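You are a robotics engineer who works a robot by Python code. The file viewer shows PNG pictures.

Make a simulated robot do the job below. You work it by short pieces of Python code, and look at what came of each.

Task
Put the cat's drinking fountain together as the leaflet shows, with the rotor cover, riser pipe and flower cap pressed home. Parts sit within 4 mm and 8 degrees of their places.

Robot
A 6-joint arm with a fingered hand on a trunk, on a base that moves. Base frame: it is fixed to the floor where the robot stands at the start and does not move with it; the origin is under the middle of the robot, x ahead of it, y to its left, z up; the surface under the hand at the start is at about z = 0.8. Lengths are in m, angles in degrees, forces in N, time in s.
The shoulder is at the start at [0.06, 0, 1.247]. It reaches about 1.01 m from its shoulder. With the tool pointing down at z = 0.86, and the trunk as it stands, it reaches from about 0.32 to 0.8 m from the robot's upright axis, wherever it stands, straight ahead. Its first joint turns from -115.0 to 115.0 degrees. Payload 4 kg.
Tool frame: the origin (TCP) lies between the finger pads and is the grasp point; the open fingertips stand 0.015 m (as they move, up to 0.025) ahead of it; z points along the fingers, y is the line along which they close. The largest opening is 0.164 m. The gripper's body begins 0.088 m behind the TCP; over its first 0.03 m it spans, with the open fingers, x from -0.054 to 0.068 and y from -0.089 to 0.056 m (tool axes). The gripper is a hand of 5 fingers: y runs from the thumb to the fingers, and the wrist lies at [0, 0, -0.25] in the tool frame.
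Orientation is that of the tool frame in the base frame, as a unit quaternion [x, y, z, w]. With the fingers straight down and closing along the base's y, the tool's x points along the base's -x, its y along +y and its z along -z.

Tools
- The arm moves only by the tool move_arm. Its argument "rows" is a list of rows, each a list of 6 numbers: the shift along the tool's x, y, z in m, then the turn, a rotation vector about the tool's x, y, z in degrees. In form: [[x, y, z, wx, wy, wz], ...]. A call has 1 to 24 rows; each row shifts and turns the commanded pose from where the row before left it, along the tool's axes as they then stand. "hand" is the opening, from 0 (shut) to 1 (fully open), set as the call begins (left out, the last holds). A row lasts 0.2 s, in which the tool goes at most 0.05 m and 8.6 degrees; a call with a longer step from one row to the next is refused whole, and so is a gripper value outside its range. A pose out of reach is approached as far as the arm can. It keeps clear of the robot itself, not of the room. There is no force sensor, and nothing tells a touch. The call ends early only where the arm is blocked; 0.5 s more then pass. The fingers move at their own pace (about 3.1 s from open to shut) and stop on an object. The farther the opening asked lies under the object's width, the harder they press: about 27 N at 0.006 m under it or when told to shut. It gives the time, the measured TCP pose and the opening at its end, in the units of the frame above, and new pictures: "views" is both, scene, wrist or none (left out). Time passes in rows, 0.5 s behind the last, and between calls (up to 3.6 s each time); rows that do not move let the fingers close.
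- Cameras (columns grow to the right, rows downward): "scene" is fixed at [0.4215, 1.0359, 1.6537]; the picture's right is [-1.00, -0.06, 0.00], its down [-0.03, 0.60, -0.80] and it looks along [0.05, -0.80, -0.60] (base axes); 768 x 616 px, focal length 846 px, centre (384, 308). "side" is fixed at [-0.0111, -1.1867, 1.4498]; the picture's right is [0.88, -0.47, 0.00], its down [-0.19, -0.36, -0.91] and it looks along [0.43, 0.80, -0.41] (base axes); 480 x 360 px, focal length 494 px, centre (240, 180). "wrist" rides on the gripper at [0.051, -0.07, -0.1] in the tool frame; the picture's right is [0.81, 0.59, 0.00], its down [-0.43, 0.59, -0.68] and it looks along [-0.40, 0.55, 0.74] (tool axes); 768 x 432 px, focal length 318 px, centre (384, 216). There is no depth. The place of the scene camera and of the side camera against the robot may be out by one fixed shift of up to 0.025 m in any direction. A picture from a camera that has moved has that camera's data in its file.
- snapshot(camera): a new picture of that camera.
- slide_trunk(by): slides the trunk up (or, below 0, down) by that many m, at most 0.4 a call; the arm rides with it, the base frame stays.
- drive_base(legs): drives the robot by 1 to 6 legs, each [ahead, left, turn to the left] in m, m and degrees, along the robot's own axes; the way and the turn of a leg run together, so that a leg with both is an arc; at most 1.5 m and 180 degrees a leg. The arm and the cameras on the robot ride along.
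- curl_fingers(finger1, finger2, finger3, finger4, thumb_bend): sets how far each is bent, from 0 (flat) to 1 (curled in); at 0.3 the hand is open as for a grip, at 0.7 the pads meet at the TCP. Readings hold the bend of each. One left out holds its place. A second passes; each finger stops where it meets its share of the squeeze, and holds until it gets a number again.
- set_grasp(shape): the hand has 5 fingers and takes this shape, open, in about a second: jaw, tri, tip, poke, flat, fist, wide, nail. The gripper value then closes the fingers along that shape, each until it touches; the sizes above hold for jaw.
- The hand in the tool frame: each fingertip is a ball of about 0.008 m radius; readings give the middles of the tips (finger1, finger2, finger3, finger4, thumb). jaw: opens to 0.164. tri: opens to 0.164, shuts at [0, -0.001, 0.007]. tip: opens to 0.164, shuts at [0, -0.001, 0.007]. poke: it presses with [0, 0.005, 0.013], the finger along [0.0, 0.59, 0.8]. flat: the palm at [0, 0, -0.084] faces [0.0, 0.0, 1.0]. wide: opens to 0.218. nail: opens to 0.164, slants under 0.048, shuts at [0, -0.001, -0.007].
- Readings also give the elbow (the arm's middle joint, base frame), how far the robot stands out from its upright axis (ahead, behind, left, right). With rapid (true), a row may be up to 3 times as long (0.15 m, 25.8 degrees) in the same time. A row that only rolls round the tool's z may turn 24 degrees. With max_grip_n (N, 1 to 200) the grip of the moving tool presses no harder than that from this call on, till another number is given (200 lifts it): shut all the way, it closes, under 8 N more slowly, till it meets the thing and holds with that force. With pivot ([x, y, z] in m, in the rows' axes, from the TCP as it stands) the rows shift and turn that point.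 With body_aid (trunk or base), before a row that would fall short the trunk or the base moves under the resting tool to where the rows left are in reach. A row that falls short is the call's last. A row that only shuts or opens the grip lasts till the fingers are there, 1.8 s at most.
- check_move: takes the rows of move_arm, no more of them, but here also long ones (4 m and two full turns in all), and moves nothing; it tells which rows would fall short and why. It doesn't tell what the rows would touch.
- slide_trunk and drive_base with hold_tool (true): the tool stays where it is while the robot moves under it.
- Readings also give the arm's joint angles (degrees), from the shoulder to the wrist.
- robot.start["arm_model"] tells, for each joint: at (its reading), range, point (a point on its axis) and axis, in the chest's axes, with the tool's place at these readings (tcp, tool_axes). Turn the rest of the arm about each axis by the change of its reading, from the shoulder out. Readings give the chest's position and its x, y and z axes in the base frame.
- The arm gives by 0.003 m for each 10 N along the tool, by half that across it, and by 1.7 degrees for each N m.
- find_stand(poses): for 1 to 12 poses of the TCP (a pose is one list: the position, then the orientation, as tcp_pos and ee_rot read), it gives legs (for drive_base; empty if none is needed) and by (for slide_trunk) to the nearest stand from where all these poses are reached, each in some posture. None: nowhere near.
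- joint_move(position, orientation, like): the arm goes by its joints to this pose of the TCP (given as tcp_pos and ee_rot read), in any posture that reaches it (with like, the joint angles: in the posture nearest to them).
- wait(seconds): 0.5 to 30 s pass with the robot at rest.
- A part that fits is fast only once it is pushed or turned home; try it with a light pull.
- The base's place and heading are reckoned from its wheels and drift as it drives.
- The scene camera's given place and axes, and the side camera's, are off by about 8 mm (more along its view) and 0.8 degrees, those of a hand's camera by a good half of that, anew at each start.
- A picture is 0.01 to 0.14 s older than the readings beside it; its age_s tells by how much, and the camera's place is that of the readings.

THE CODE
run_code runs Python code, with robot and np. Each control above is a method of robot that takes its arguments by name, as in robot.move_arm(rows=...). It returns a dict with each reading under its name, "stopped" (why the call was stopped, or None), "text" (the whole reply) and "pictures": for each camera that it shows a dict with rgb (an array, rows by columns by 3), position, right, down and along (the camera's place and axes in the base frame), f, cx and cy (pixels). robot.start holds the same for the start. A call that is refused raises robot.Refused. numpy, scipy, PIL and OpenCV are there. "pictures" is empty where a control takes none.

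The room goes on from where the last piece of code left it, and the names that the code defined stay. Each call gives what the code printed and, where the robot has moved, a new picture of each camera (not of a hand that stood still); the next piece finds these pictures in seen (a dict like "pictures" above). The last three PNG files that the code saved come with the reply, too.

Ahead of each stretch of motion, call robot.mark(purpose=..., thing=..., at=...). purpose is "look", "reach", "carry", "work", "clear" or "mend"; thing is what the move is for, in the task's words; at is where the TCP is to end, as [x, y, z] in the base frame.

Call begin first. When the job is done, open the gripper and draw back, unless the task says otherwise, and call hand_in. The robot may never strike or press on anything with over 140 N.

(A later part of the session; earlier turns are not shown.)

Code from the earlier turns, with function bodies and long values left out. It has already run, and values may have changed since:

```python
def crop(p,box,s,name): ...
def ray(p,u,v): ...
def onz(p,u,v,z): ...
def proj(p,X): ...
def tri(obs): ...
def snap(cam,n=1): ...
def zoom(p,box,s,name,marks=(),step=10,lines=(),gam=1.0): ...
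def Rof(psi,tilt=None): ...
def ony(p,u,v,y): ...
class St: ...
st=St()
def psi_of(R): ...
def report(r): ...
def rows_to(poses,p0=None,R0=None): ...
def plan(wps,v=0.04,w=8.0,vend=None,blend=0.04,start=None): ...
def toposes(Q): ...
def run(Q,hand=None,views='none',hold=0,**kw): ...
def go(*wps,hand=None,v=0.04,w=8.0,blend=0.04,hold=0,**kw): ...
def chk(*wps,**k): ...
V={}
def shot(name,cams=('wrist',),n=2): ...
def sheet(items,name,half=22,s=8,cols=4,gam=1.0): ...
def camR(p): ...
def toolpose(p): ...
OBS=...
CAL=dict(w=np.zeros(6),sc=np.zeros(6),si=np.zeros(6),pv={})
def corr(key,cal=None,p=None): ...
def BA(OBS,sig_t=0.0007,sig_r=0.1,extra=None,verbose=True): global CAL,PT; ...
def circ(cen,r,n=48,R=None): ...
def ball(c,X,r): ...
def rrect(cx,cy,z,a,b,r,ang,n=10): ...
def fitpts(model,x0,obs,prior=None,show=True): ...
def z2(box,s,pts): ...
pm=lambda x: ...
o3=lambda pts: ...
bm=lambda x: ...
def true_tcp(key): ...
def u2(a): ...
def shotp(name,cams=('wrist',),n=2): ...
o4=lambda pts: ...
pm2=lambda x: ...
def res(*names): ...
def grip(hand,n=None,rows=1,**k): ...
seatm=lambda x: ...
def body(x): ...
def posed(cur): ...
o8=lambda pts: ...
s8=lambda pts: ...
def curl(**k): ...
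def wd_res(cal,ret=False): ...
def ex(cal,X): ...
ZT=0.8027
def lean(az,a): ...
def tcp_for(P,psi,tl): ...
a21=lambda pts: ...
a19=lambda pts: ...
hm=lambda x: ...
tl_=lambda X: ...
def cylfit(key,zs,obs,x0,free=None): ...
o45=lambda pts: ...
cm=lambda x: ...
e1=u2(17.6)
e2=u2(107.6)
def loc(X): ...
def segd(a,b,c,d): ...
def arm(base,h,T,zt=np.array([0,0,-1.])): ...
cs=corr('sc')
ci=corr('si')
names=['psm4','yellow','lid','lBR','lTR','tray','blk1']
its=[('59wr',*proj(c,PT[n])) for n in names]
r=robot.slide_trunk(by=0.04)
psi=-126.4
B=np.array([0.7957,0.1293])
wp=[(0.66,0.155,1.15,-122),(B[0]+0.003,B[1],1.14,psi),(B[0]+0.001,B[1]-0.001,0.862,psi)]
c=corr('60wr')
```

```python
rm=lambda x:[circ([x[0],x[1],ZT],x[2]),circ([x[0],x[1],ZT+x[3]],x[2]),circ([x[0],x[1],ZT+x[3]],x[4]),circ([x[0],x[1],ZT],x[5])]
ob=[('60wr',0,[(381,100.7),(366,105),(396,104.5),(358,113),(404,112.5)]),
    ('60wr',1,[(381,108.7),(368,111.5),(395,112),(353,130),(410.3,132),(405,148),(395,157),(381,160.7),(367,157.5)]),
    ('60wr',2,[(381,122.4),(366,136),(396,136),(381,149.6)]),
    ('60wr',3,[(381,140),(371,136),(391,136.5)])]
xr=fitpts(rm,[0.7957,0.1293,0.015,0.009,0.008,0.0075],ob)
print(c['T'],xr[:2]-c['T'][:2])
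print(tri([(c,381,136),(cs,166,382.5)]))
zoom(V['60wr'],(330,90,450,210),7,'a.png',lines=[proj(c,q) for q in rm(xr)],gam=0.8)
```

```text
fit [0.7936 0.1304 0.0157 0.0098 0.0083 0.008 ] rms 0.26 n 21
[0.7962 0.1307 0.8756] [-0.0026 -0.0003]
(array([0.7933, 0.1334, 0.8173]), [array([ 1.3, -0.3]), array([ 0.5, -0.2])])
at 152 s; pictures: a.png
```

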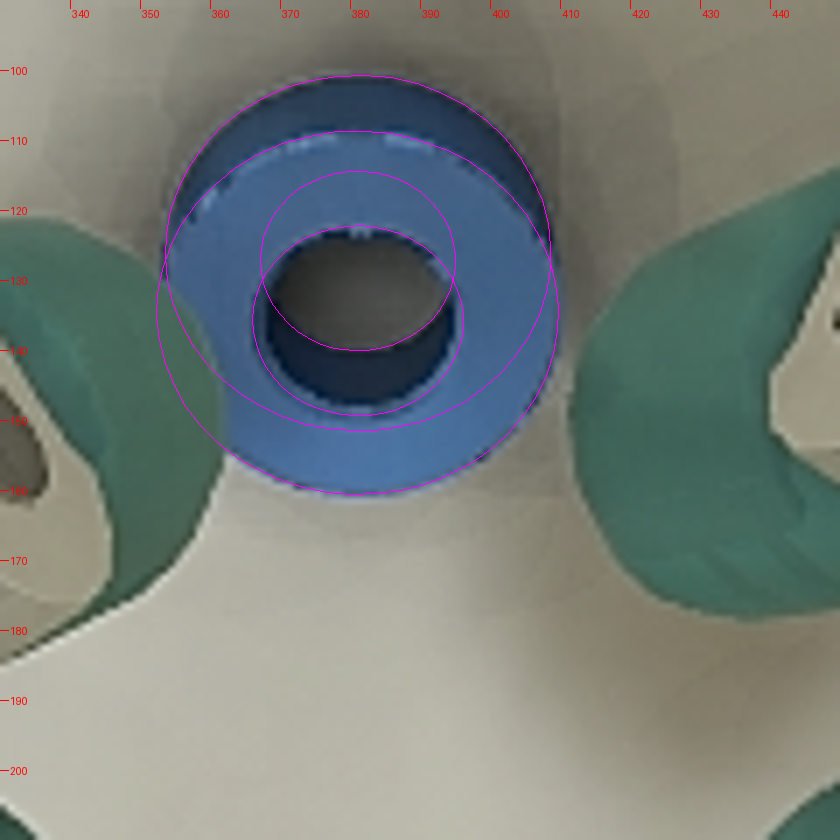

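```python
p=st.p.copy();q=p[:2]+xr[:2]-c['T'][:2]
go((q[0],q[1],0.835,psi),(q[0],q[1],0.8163,psi),v=0.018,blend=0.01)
shotp('61')
r=grip(0.0,10)
shot('62')
sheet([('61wr',388,190),('62wr',388,190)],'a.png',half=70,s=5,cols=2,gam=0.8)
```

```text
t 153.3 tcp [0.7943, 0.128, 0.8151] err mm [ 0.2  0.  -1.2] rot err [-0.15 -0.21 -0.01] w 0.044 stop None
61 true [0.7939 0.129  0.817 ] off mm [-0.2  1.   0.7] rot [-0.1  -0.11 -0.11] tips [[28.3, -8.6, 6.0], [17.6, 23.5, 7.3], [-18.3, 23.8, 6.3], [-28.2, -9.7, 7.0], [0.7, -29.9, 6.8]]
t 154.6 tcp [0.7943, 0.128, 0.8154] err mm [ 0.2  0.  -0.9] rot err [ 0.   -0.26 -0.01] w 0.0256 stop None
tips [[20.1, -7.7, 6.2], [12.7, 17.5, 6.9], [-12.9, 16.9, 6.1], [-19.1, -5.7, 7.5], [-0.1, -21.3, 7.0]] [0.64, 0.63, 0.64, 0.64, 0.64]
at 155 s; pictures: scene, wrist, side, a.png
```

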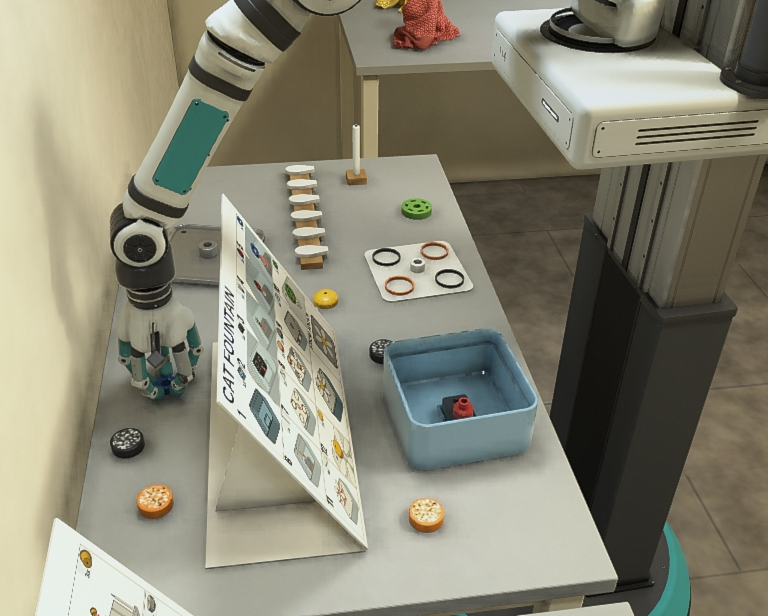

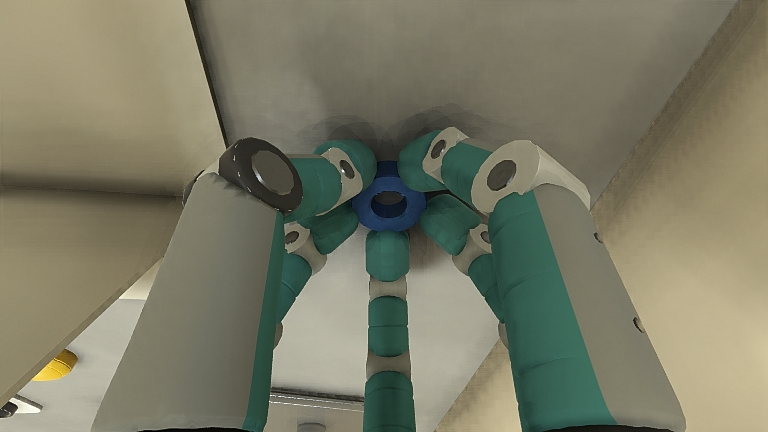

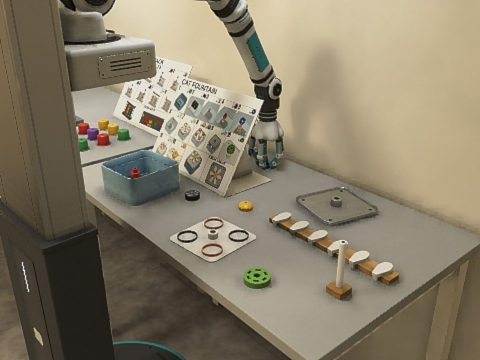

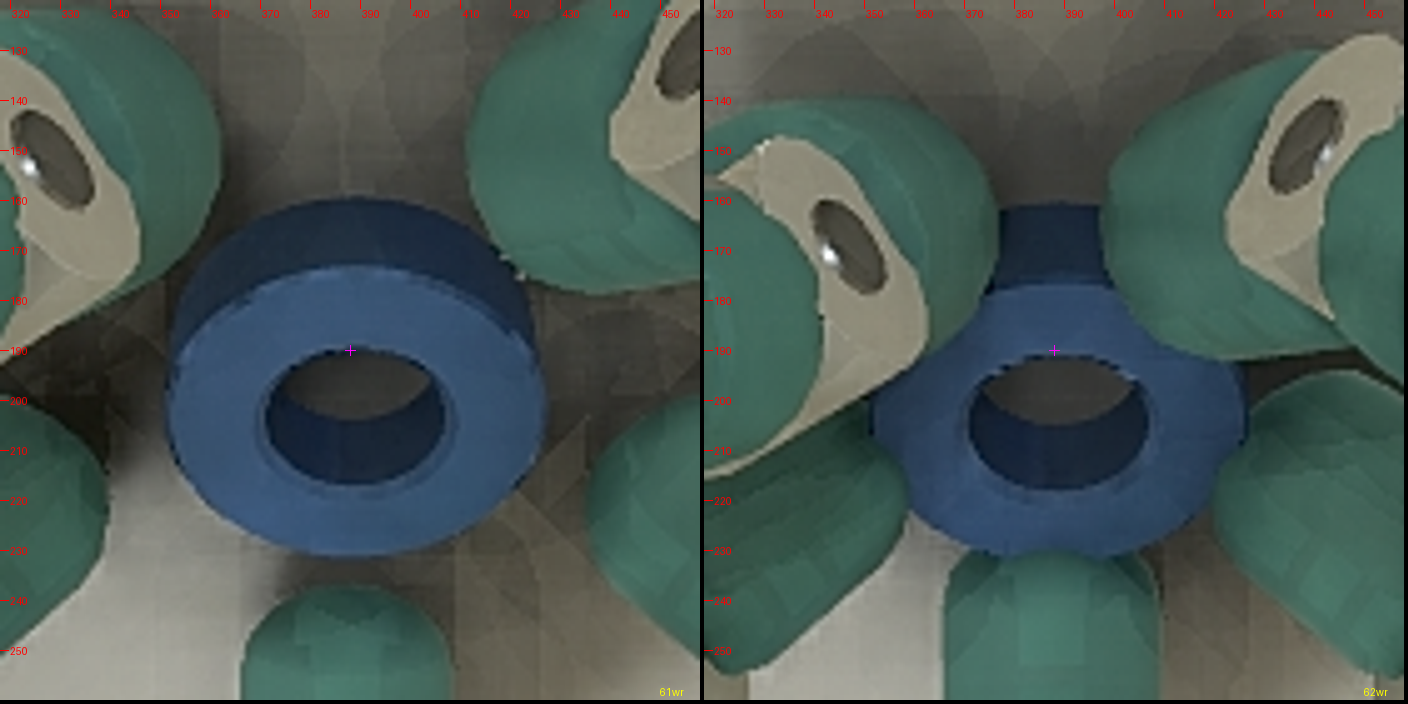

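```python
robot.mark(purpose='carry',thing='blue ring',at=[0.366,0.185,0.862])
p=st.p.copy()
go((p[0],p[1],0.85,psi),v=0.02)
shotp('63')
sheet([('62wr',388,195),('63wr',388,195)],'a.png',half=45,s=8,cols=2,gam=0.7)
```

```text
t 155.8 tcp [0.7944, 0.1292, 0.8514] err mm [0.3 1.2 1.4] rot err [ 0.   -0.26 -0.01] w 0.0254 stop None
63 true [0.7943 0.1309 0.8522] off mm [0.3 2.9 2.2] rot [-0.06 -0.3  -0.  ] tips [[20.5, -5.6, 5.8], [12.7, 17.5, 6.9], [-12.9, 16.9, 6.1], [-19.7, -5.6, 6.1], [-0.7, -19.9, 6.5]]
at 156 s; pictures: scene, wrist, side, a.png
```

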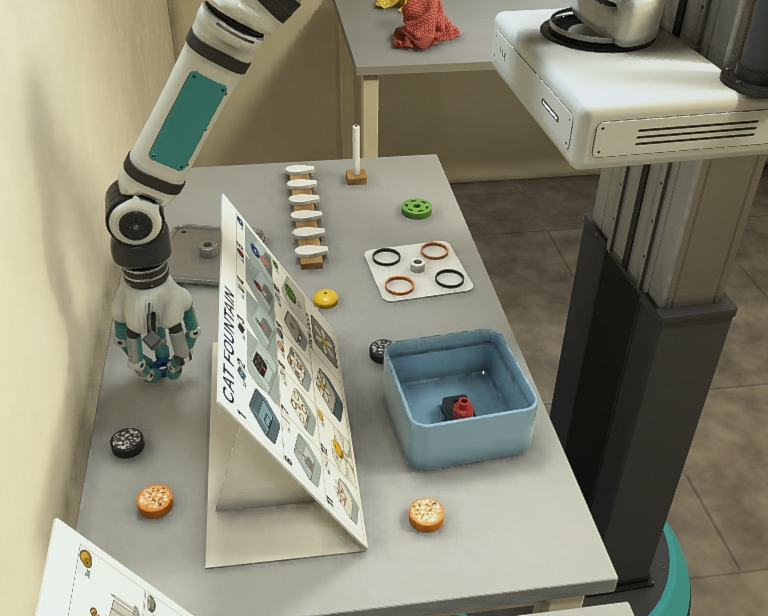

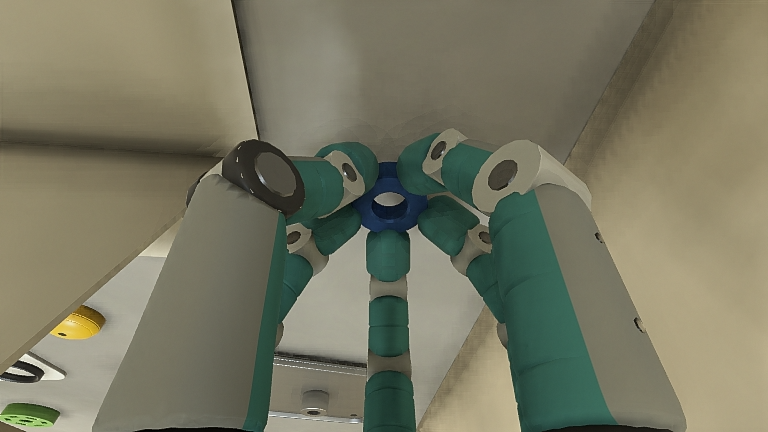

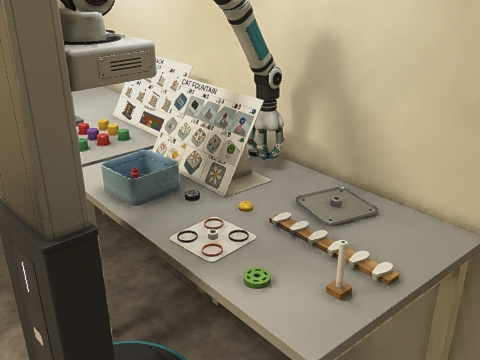

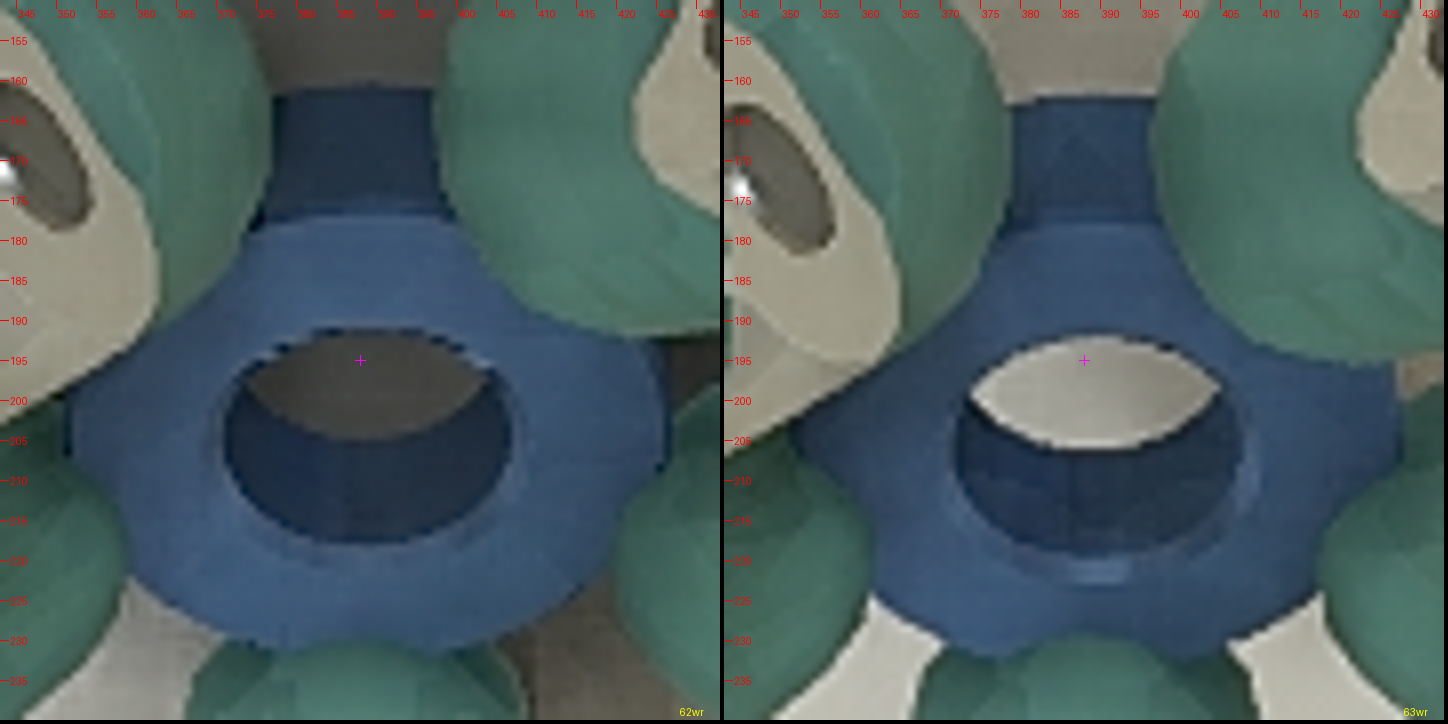

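```python
c=corr('58wr');S,res=tri([(c,372.2,71.7),(cs,464.1,400.9)]);print('stub',S,res, 'sm',tri([(c,373.7,95.5),(cs,455.9,401.0)]), onz(c,372.2,71.7,0.860),onz(c,373.7,95.5,0.8347))
p=st.p.copy()
wp=[(p[0],p[1],1.125,psi),(0.62,0.15,1.125,psi),(0.372,0.184,0.96,psi),(0.3665,0.1845,0.91,psi)]
chk(*wp,blend=0.05)
```

```text
stub [0.3656 0.1873 0.8628] [array([-0.2, -0.1]), array([-0.1, -0. ])] sm (array([0.3746, 0.1589, 0.8352]), [array([0., 0.]), array([0., 0.])]) [0.3659 0.1864 0.86  ] [0.3746 0.1587 0.8347]
21 every row is in reach
fingertips at the last pose, as now bent (base frame): [[0.373, 0.205, 0.904], [0.388, 0.185, 0.903], [0.373, 0.165, 0.904], [0.35, 0.173, 0.904], [0.35, 0.197, 0.903]]
at 156 s; pictures: scene, wrist, side
```

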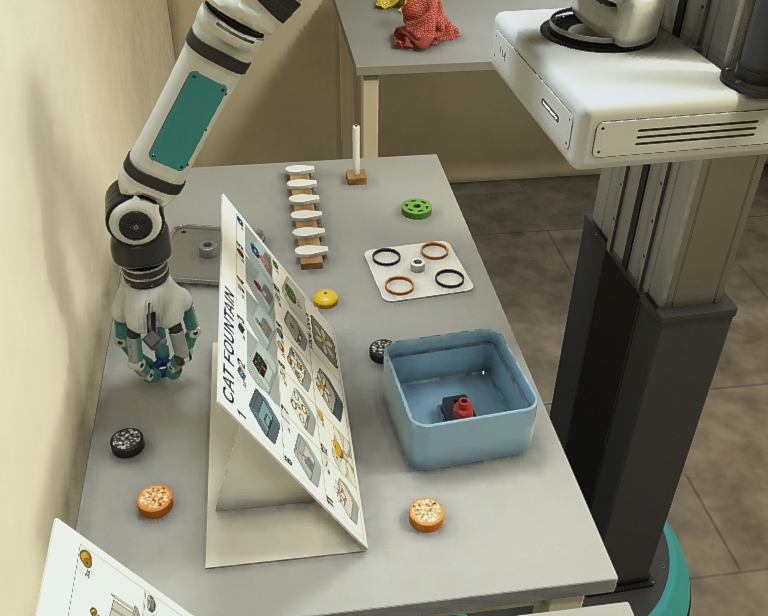

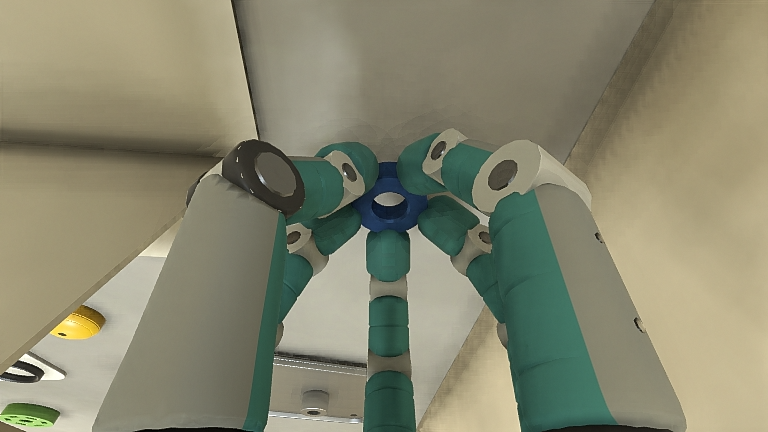

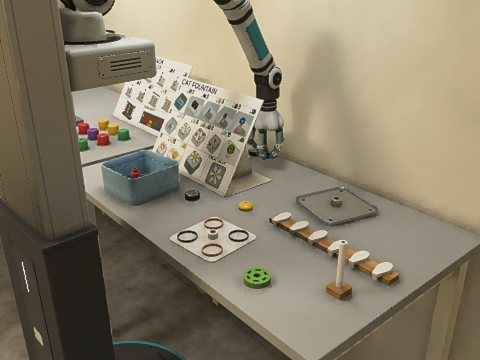

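```python
go(*wp,blend=0.05)
shotp('64',('wrist','scene'))
c=corr('64wr')
zoom(V['64wr'],(330,95,450,235),7,'a.png',marks=[tuple(proj(c,S))],gam=0.7)
```

```text
t 160.4 tcp [0.3665, 0.1864, 0.9102] err mm [0.  1.9 0.2] rot err [-0.1  -0.05 -0.11] w 0.0254 stop None
64 true [0.3667 0.1874 0.9092] off mm [ 0.2  2.9 -0.8] rot [-0.15 -0.04 -0.09] tips [[20.2, -7.8, 5.7], [12.5, 16.8, 7.3], [-12.3, 15.3, 6.6], [-17.8, -5.9, 6.2], [-0.7, -19.9, 6.5]]
at 160 s; pictures: scene, wrist, side, a.png
```

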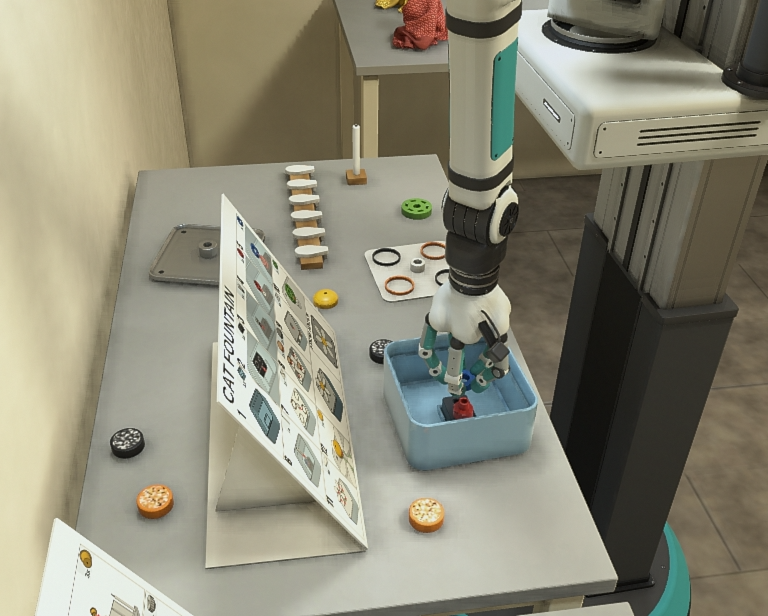

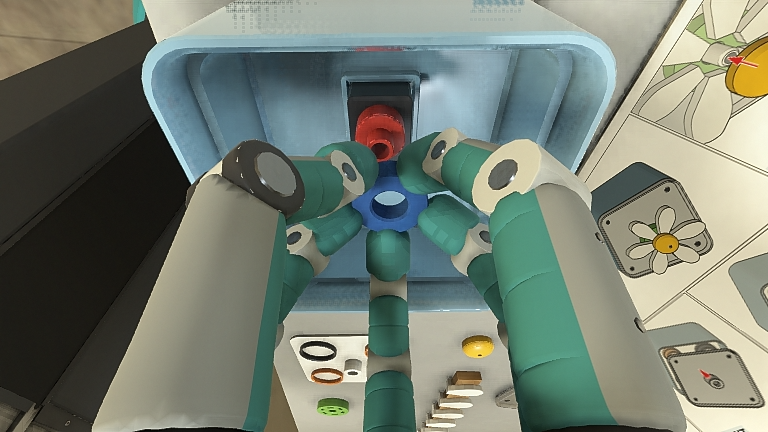

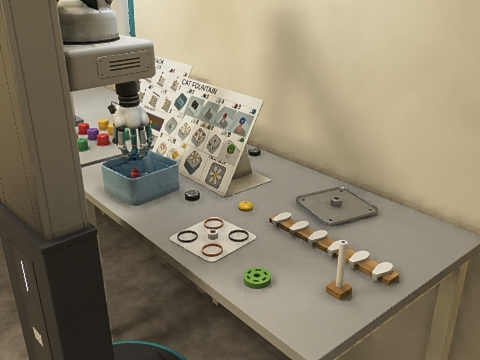

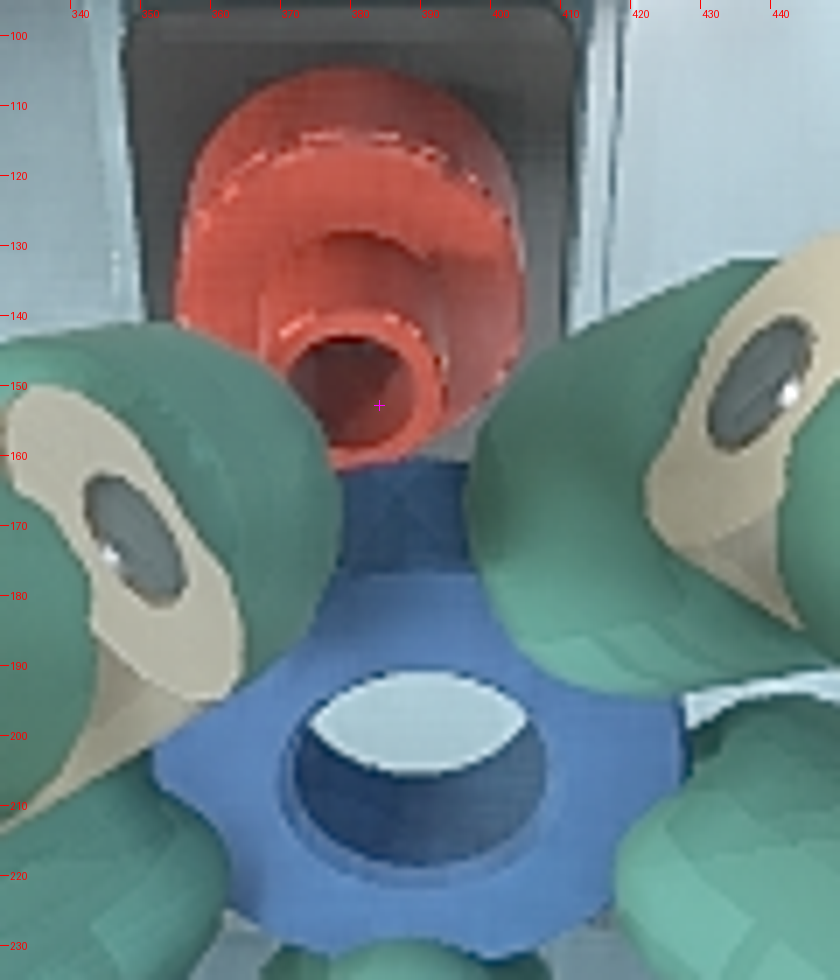

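```python
T=c['T']
for z in (0.8595,0.861,0.8625): print('stub',z,loc(onz(c,380.4,150.8,z)))
print('pump near',loc(onz(c,380,96,0.8347)),'L',loc(onz(c,349,110,0.8347)),'R',loc(onz(c,412,110,0.8347)),'T',loc(T))
rm2=lambda x:[circ([x[0],x[1],x[2]-0.0098],0.0157),circ([x[0],x[1],x[2]],0.0157),circ([x[0],x[1],x[2]],0.0085),circ([x[0],x[1],x[2]-0.0098],0.008)]
ob=[('64wr',0,[(388,160.8)]),('64wr',1,[(388,176.2),(428,203),(351.5,204),(405,230),(372,229)]),('64wr',2,[(369.7,206),(410.3,206),(390,221.3),(390,190.3)]),('64wr',3,[(390,205.4),(378,201.5),(402,201.3)])]
x=fitpts(rm2,[T[0],T[1],T[2]-0.0045],ob);print(loc(x),x[2]-T[2])
for dz in (-0.0035,-0.0045,-0.0055):print(dz,loc(onz(c,390,205.8,T[2]+dz)))
cmv=lambda x:[circ([x[0],x[1],x[2]],0.0135),circ([x[0],x[1],x[2]+0.0116],0.0135),circ([x[0],x[1],x[2]+0.0244],0.007)]
ob=[('64wr',0,[(380,104.4),(366,109),(394,108.5)]),('64wr',1,[(380,113.8),(355,137),(405,137),(365,119.5),(396,119),(400,151)]),('64wr',2,[(380.5,139),(393.7,151),(388,160),(380,162)])]
x2_=fitpts(cmv,[0.366,0.186,0.836],ob);print(loc(x2_),x2_[2])
```

```text
stub 0.8595 [-2.6  0.1]
stub 0.861 [-2.5  1. ]
stub 0.8625 [-2.5  1.9]
pump near [-2.7 18.7] L [-20.  11.] R [15.  10.7] T [0.6 0.6]
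fit [0.3677 0.1883 0.9045] rms 0.35 n 13
[1.7 1.1] -0.0047645353526724055
-0.0035 [1.7 2.5]
-0.0045 [1.7 1.6]
-0.0055 [1.8 0.7]
fit [0.3632 0.1878 0.8381] rms 0.33 n 13
[-2.7  2. ] 0.838054244261019
at 160 s; pictures: none, as the robot has not moved
```

```python
p=st.p.copy();d=-0.00425*e1+0.0000*e2
go((p[0]+d[0],p[1]+d[1],0.89,psi),(p[0]+d[0],p[1]+d[1],0.879,psi),v=0.012,blend=0.01)
shotp('65',('wrist',))
c=corr('65wr')
zoom(V['65wr'],(330,110,450,240),7,'a.png',gam=0.7)
```

```text
t 161.9 tcp [0.3638, 0.184, 0.8787] err mm [ 1.4  0.8 -0.3] rot err [-0.1  -0.05 -0.11] w 0.0254 stop None
65 true [0.3641 0.1856 0.8797] off mm [1.6 2.4 0.7] rot [-0.2  -0.05  0.05] tips [[20.2, -7.8, 5.7], [12.5, 16.8, 7.3], [-12.3, 15.3, 6.6], [-17.8, -5.9, 6.2], [-0.7, -19.9, 6.5]]
at 162 s; pictures: scene, wrist, side, a.png
```

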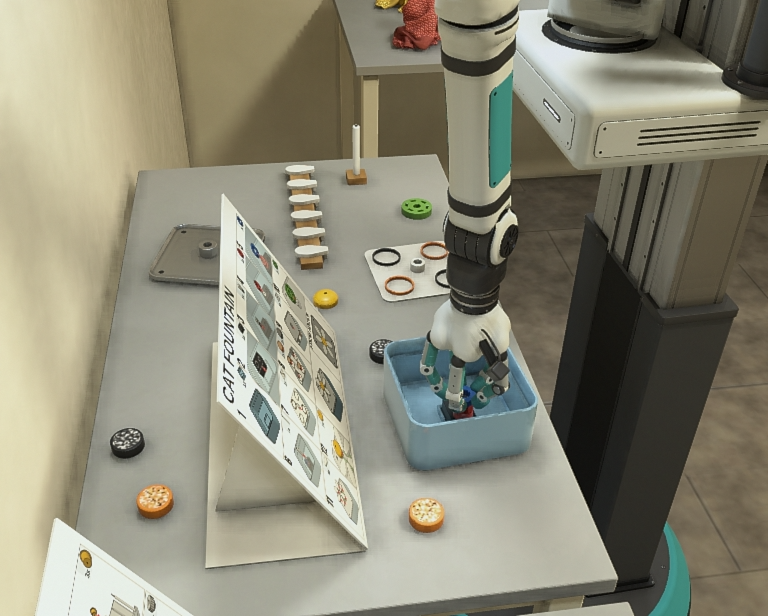

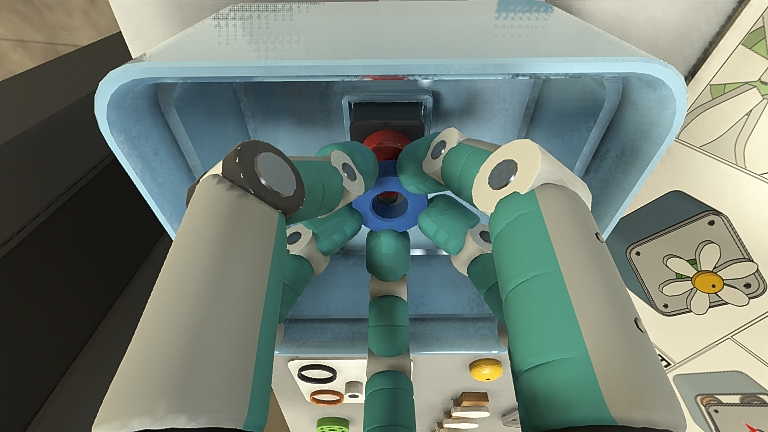

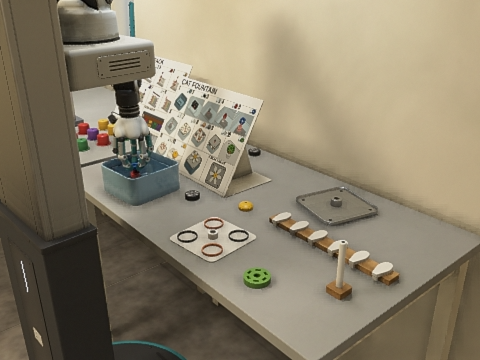

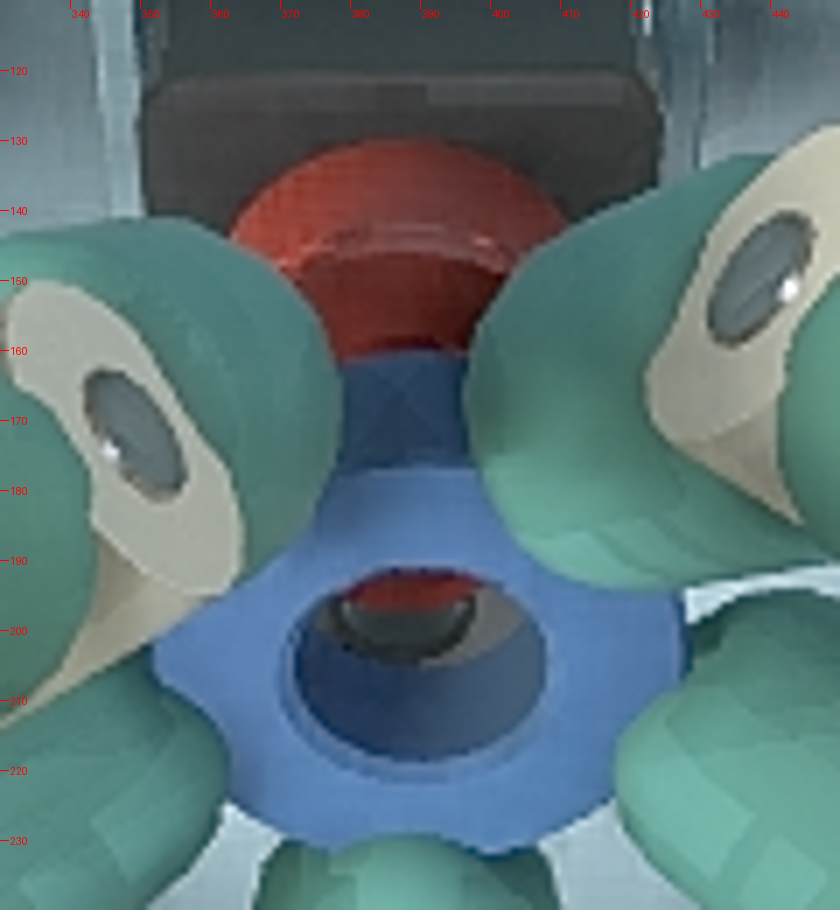

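```python
T=c['T']
print('pump near',loc(onz(c,387,120,0.8347)),'L',loc(onz(c,350,130,0.8347)),'R',loc(onz(c,424.5,130,0.8347)),'T',loc(T))
for z in (0.8595,0.861,0.8625): print('stub far',z,loc(onz(c,388.3,197.3,z))+[0,7], 'cover near',loc(onz(c,387,129.8,z-0.0244))-[0,13.5])
print('ring',loc(onz(c,389.8,205,T[2]-0.0048)))
```

```text
pump near [-2.3 18.5] L [-20.   13.5] R [15.7 13.3] T [-2.5 -0.3]
stub far 0.8595 [-1.9 -0.8] cover near [-2.3  0.2]
stub far 0.861 [-1.9  0.4] cover near [-2.3  1. ]
stub far 0.8625 [-1.9  1.7] cover near [-2.3  1.8]
ring [-1.5  0.9]
at 162 s; pictures: none, as the robot has not moved
```

```python
p=st.p.copy();d=-0.0006*e1
go((p[0]+d[0],p[1]+d[1],0.876,psi),(p[0]+d[0],p[1]+d[1],0.8632,psi),v=0.004,blend=0.001)
shotp('66',('wrist',))
c=corr('66wr')
zoom(V['66wr'],(330,120,450,250),7,'a.png',gam=0.7)
```

```text
t 163.5 tcp [0.3631, 0.1842, 0.865] err mm [1.2 1.2 1.8] rot err [-0.05 -0.15 -0.11] w 0.0253 stop None
66 true [0.3633 0.1838 0.8649] off mm [1.4 0.7 1.7] rot [-0.1  -0.11 -0.  ] tips [[20.2, -7.8, 5.7], [12.5, 16.8, 7.3], [-10.9, 16.1, 6.6], [-17.8, -5.9, 6.2], [-0.7, -19.9, 6.5]]
at 163 s; pictures: scene, wrist, side, a.png
```

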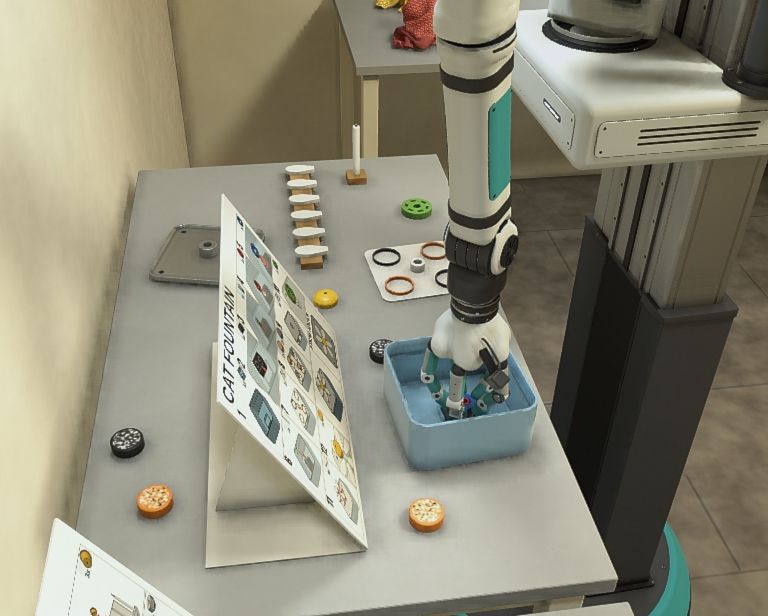

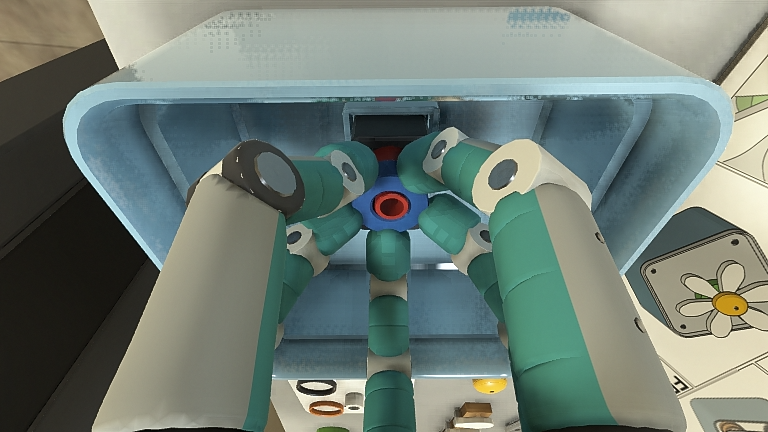

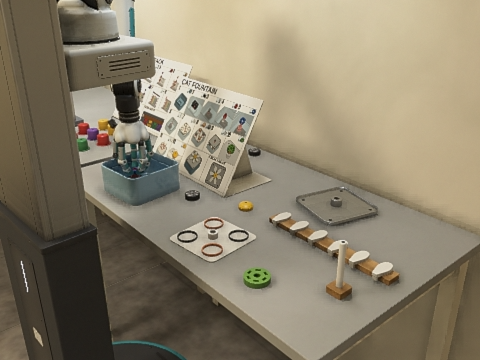

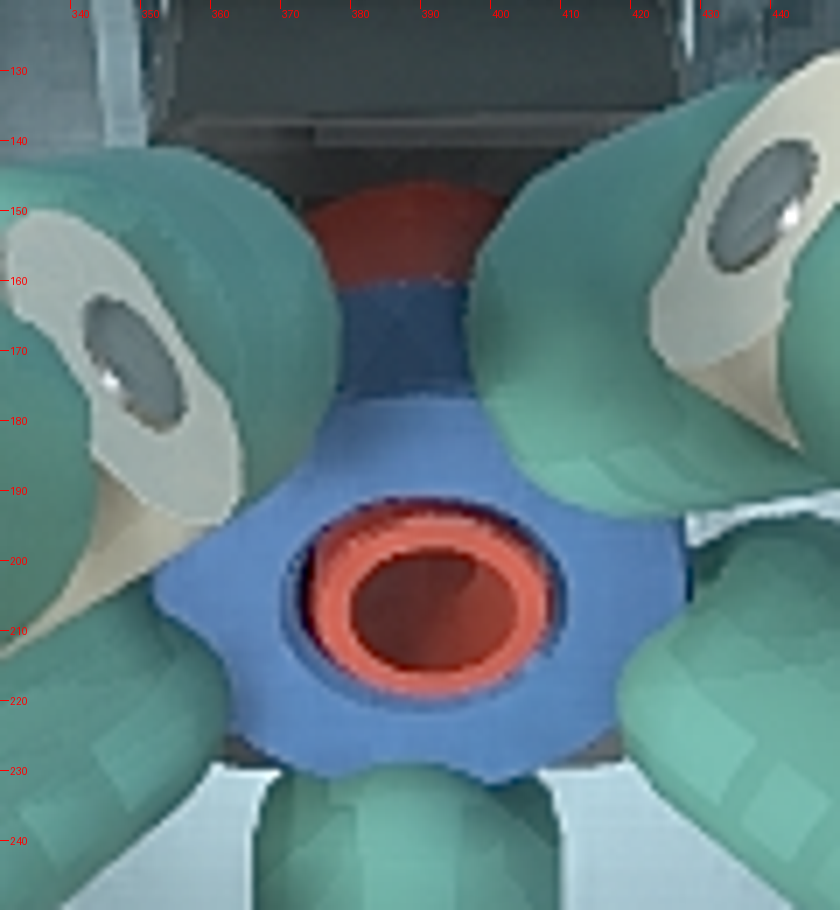

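```python
p=st.p.copy()
go((p[0],p[1],0.8612,psi),v=0.003)
shot('67')
robot.mark(purpose='clear',thing='blue ring',at=[p[0],p[1],0.93])
grip(0.27,10)
shot('68')
sheet([('67wr',388,185),('68wr',388,185)],'a.png',half=60,s=6,cols=2,gam=0.7)
```

```text
t 164.2 tcp [0.3631, 0.1843, 0.8646] err mm [1.2 1.3 3.4] rot err [-0.05 -0.15 -0.11] w 0.0253 stop None
t 165.7 tcp [0.3622, 0.1829, 0.8611] err mm [ 0.3 -0.1 -0.1] rot err [-0.1  -0.05 -0.11] w 0.0462 stop None
tips [[29.4, -8.5, 6.2], [17.9, 25.5, 7.4], [-18.0, 24.0, 5.7], [-29.1, -9.5, 6.0], [0.3, -31.1, 6.0]] [0.59, 0.59, 0.6, 0.59, 0.58]
at 166 s; pictures: scene, wrist, side, a.png
```

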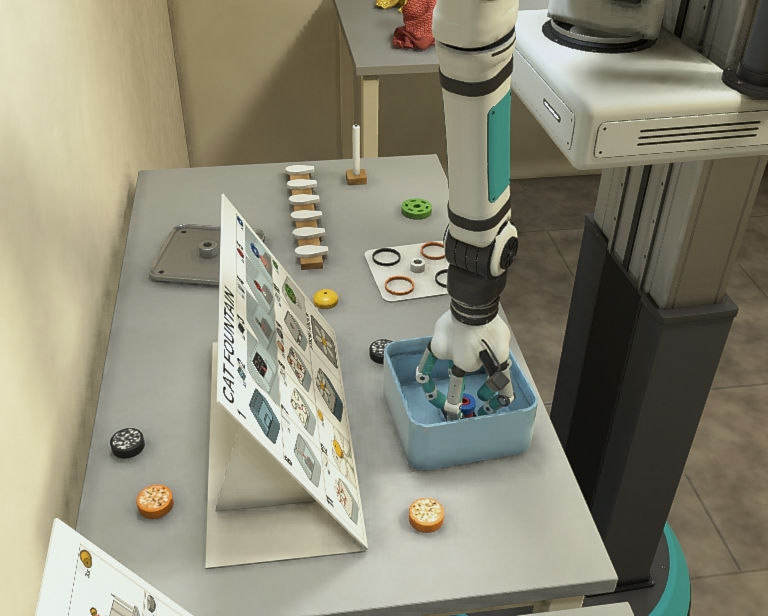

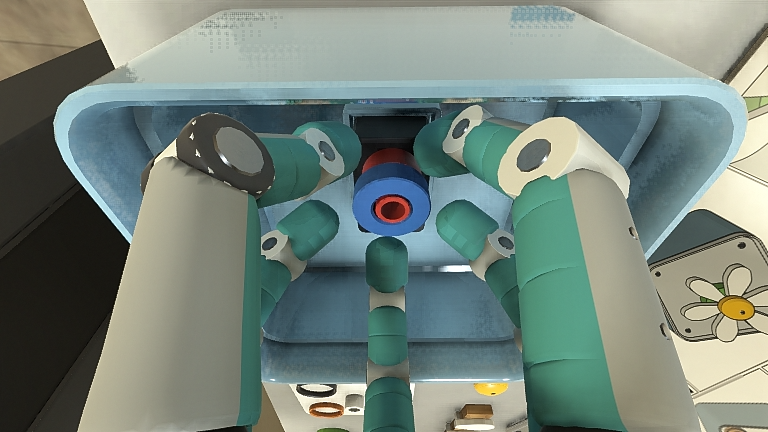

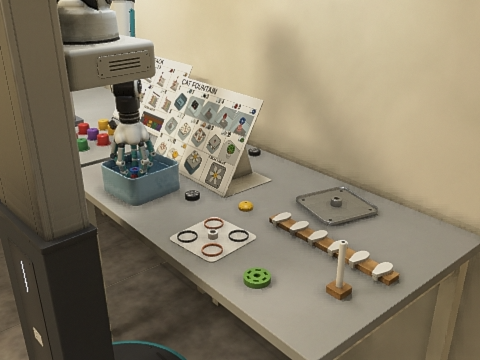

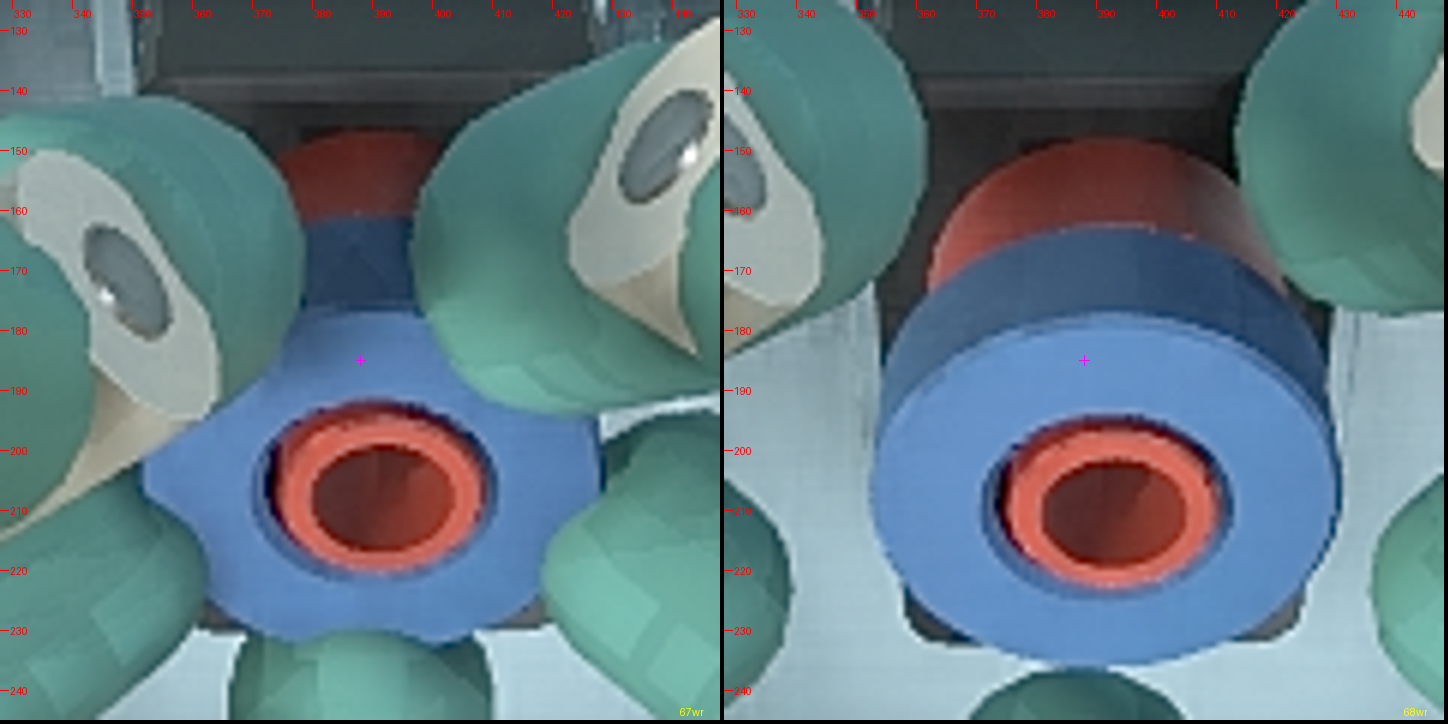

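```python
p=st.p.copy()
PP=np.array([0.5768,-0.5276])
psi=-36.4
wp=[(p[0],p[1],0.945,-126.4),(0.49,0.0,0.97,-102),(PP[0]-0.002,PP[1]+0.02,0.985,psi),(PP[0]-0.0005,PP[1]-0.0015,0.945,psi)]
chk(*wp,blend=0.05)
```

```text
23 every row is in reach
fingertips at the last pose, as now bent (base frame): [[0.547, -0.518, 0.94], [0.576, -0.497, 0.939], [0.605, -0.52, 0.94], [0.593, -0.554, 0.94], [0.558, -0.553, 0.94]]
at 166 s; pictures: scene, wrist, side
```

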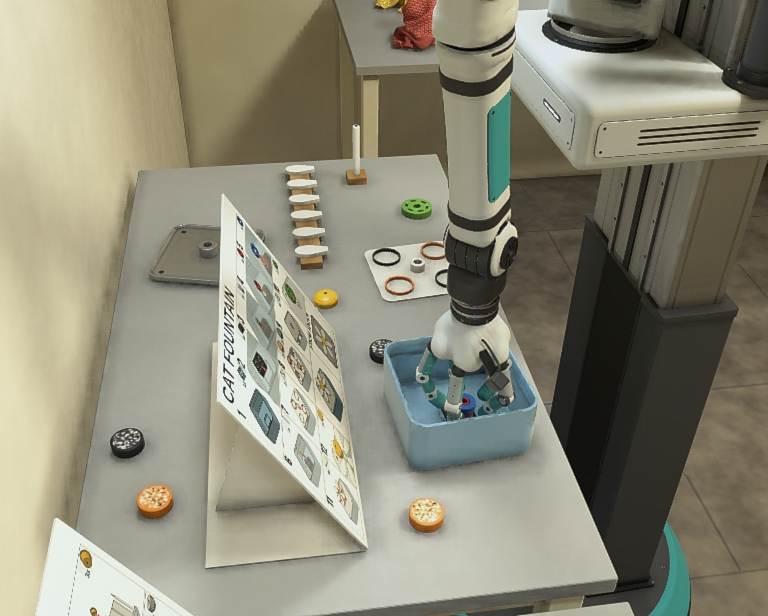

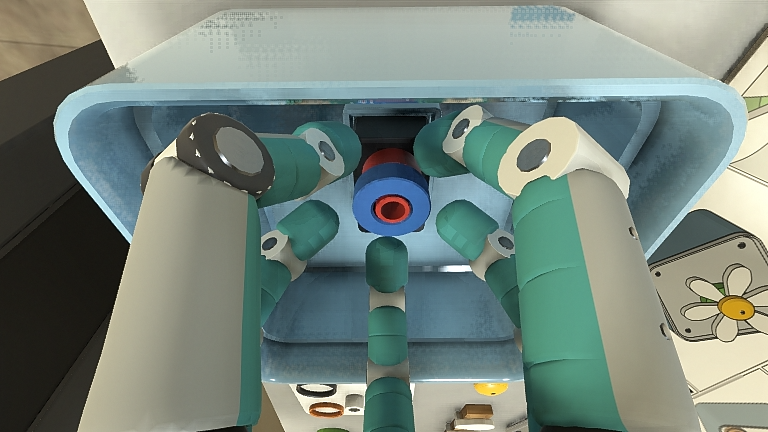

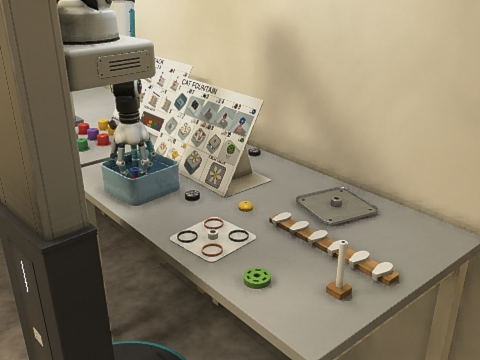

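```python
robot.mark(purpose='reach',thing='riser pipe',at=[PP[0],PP[1],0.89])
go(*wp,blend=0.05)
shotp('69',('wrist','scene','side'))
c=corr('69wr')
zoom(V['69wr'],(330,50,450,215),6,'a.png',marks=[tuple(proj(c,PT['pipe']))],gam=0.9)
sheet([('69sc',456,405)],'b.png',half=30,s=10,cols=1,gam=0.7)
```

```text
t 171.5 tcp [0.5763, -0.5284, 0.9443] err mm [ 0.   0.7 -0.7] rot err [0.   0.   0.29] w 0.0457 stop None
69 true [ 0.5762 -0.5293  0.9458] off mm [-0.1 -0.2  0.8] rot [-0.07 -0.07  0.17] tips [[29.4, -8.5, 6.2], [19.0, 23.8, 7.1], [-17.1, 23.4, 6.1], [-29.1, -9.5, 6.0], [0.3, -29.4, 5.9]]
at 171 s; pictures: scene, wrist, side, a.png, b.png
```

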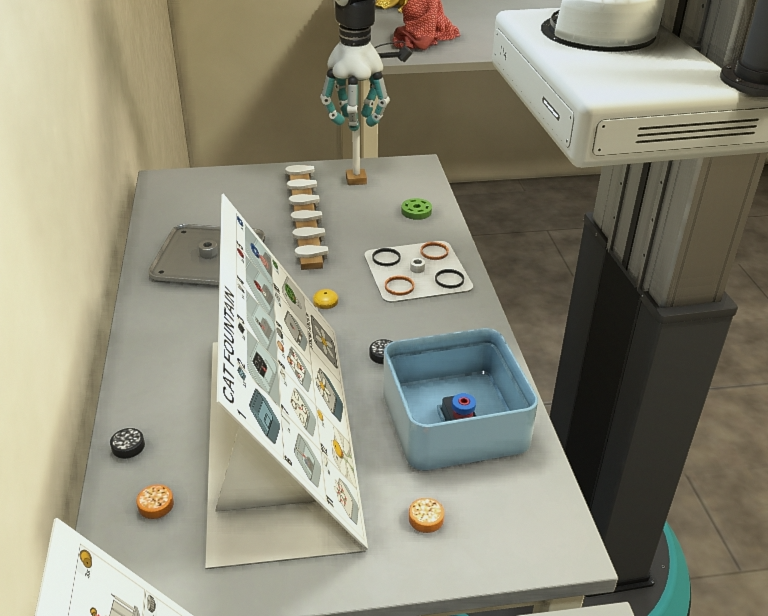

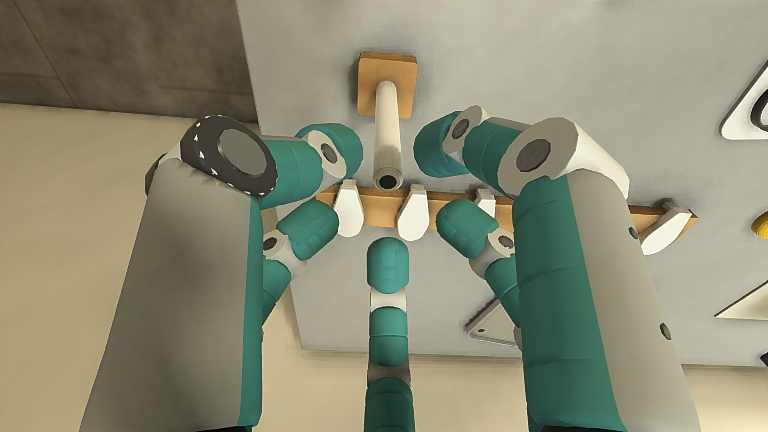

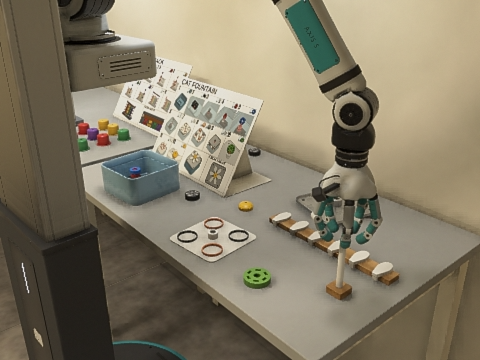

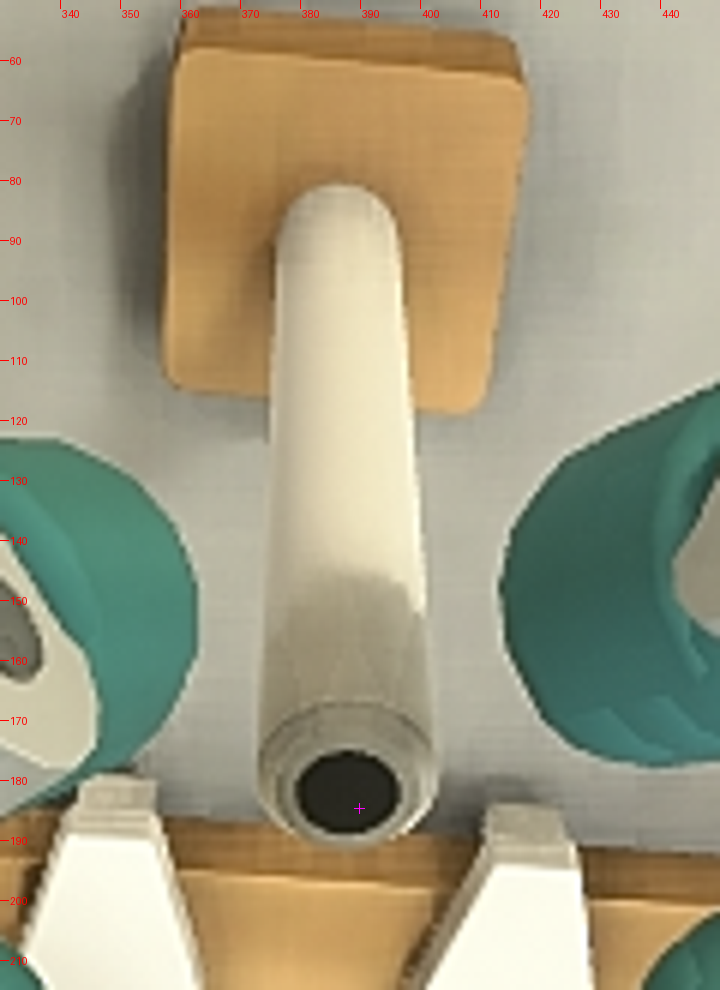

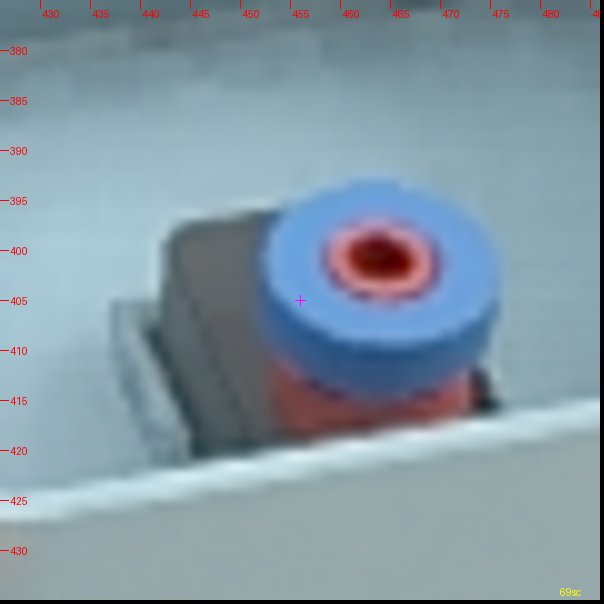

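```python
T=c['T'];print(T)
print('tri',tri([(c,388,182),(cs,*[o[1:] for o in OBS['pipe'] if o[0]=='sc'][0]),(ci,*[o[1:] for o in OBS['pipe'] if o[0]=='si'][0])]))
for z in (0.922,0.9243):print(z,onz(c,388,182,z)-T)
for z in (0.818,0.8205,0.823):
    a=onz(c,386.6,80.6,z);print(z,a[:2]+0.007*e1-T[:2], 'w',np.linalg.norm(onz(c,376,91,z)-onz(c,397,91,z)))
# block height
for z in (0.818,0.8205,0.823): print(onz(c,388,60.2,z),onz(c,388,53.2,ZT))
```

```text
[ 0.5762 -0.5293  0.9458]
tri (array([ 0.5764, -0.5284,  0.9241]), [array([0.7, 1.5]), array([ 0.2, -0.1]), array([0.1, 0.3])])
0.922 [ 0.001   0.0008 -0.0238]
0.9243 [-0.0007  0.0003 -0.0215]
0.818 [-0.0003  0.0004] w 0.01468173580166944
0.8205 [-0.0012  0.0001] w 0.014516665379893542
0.823 [-0.002  -0.0002] w 0.014351594958117641
[ 0.5565 -0.5341  0.818 ] [ 0.5565 -0.5339  0.8027]
[ 0.5558 -0.5343  0.8205] [ 0.5565 -0.5339  0.8027]
[ 0.5551 -0.5346  0.823 ] [ 0.5565 -0.5339  0.8027]
at 171 s; pictures: none, as the robot has not moved
```

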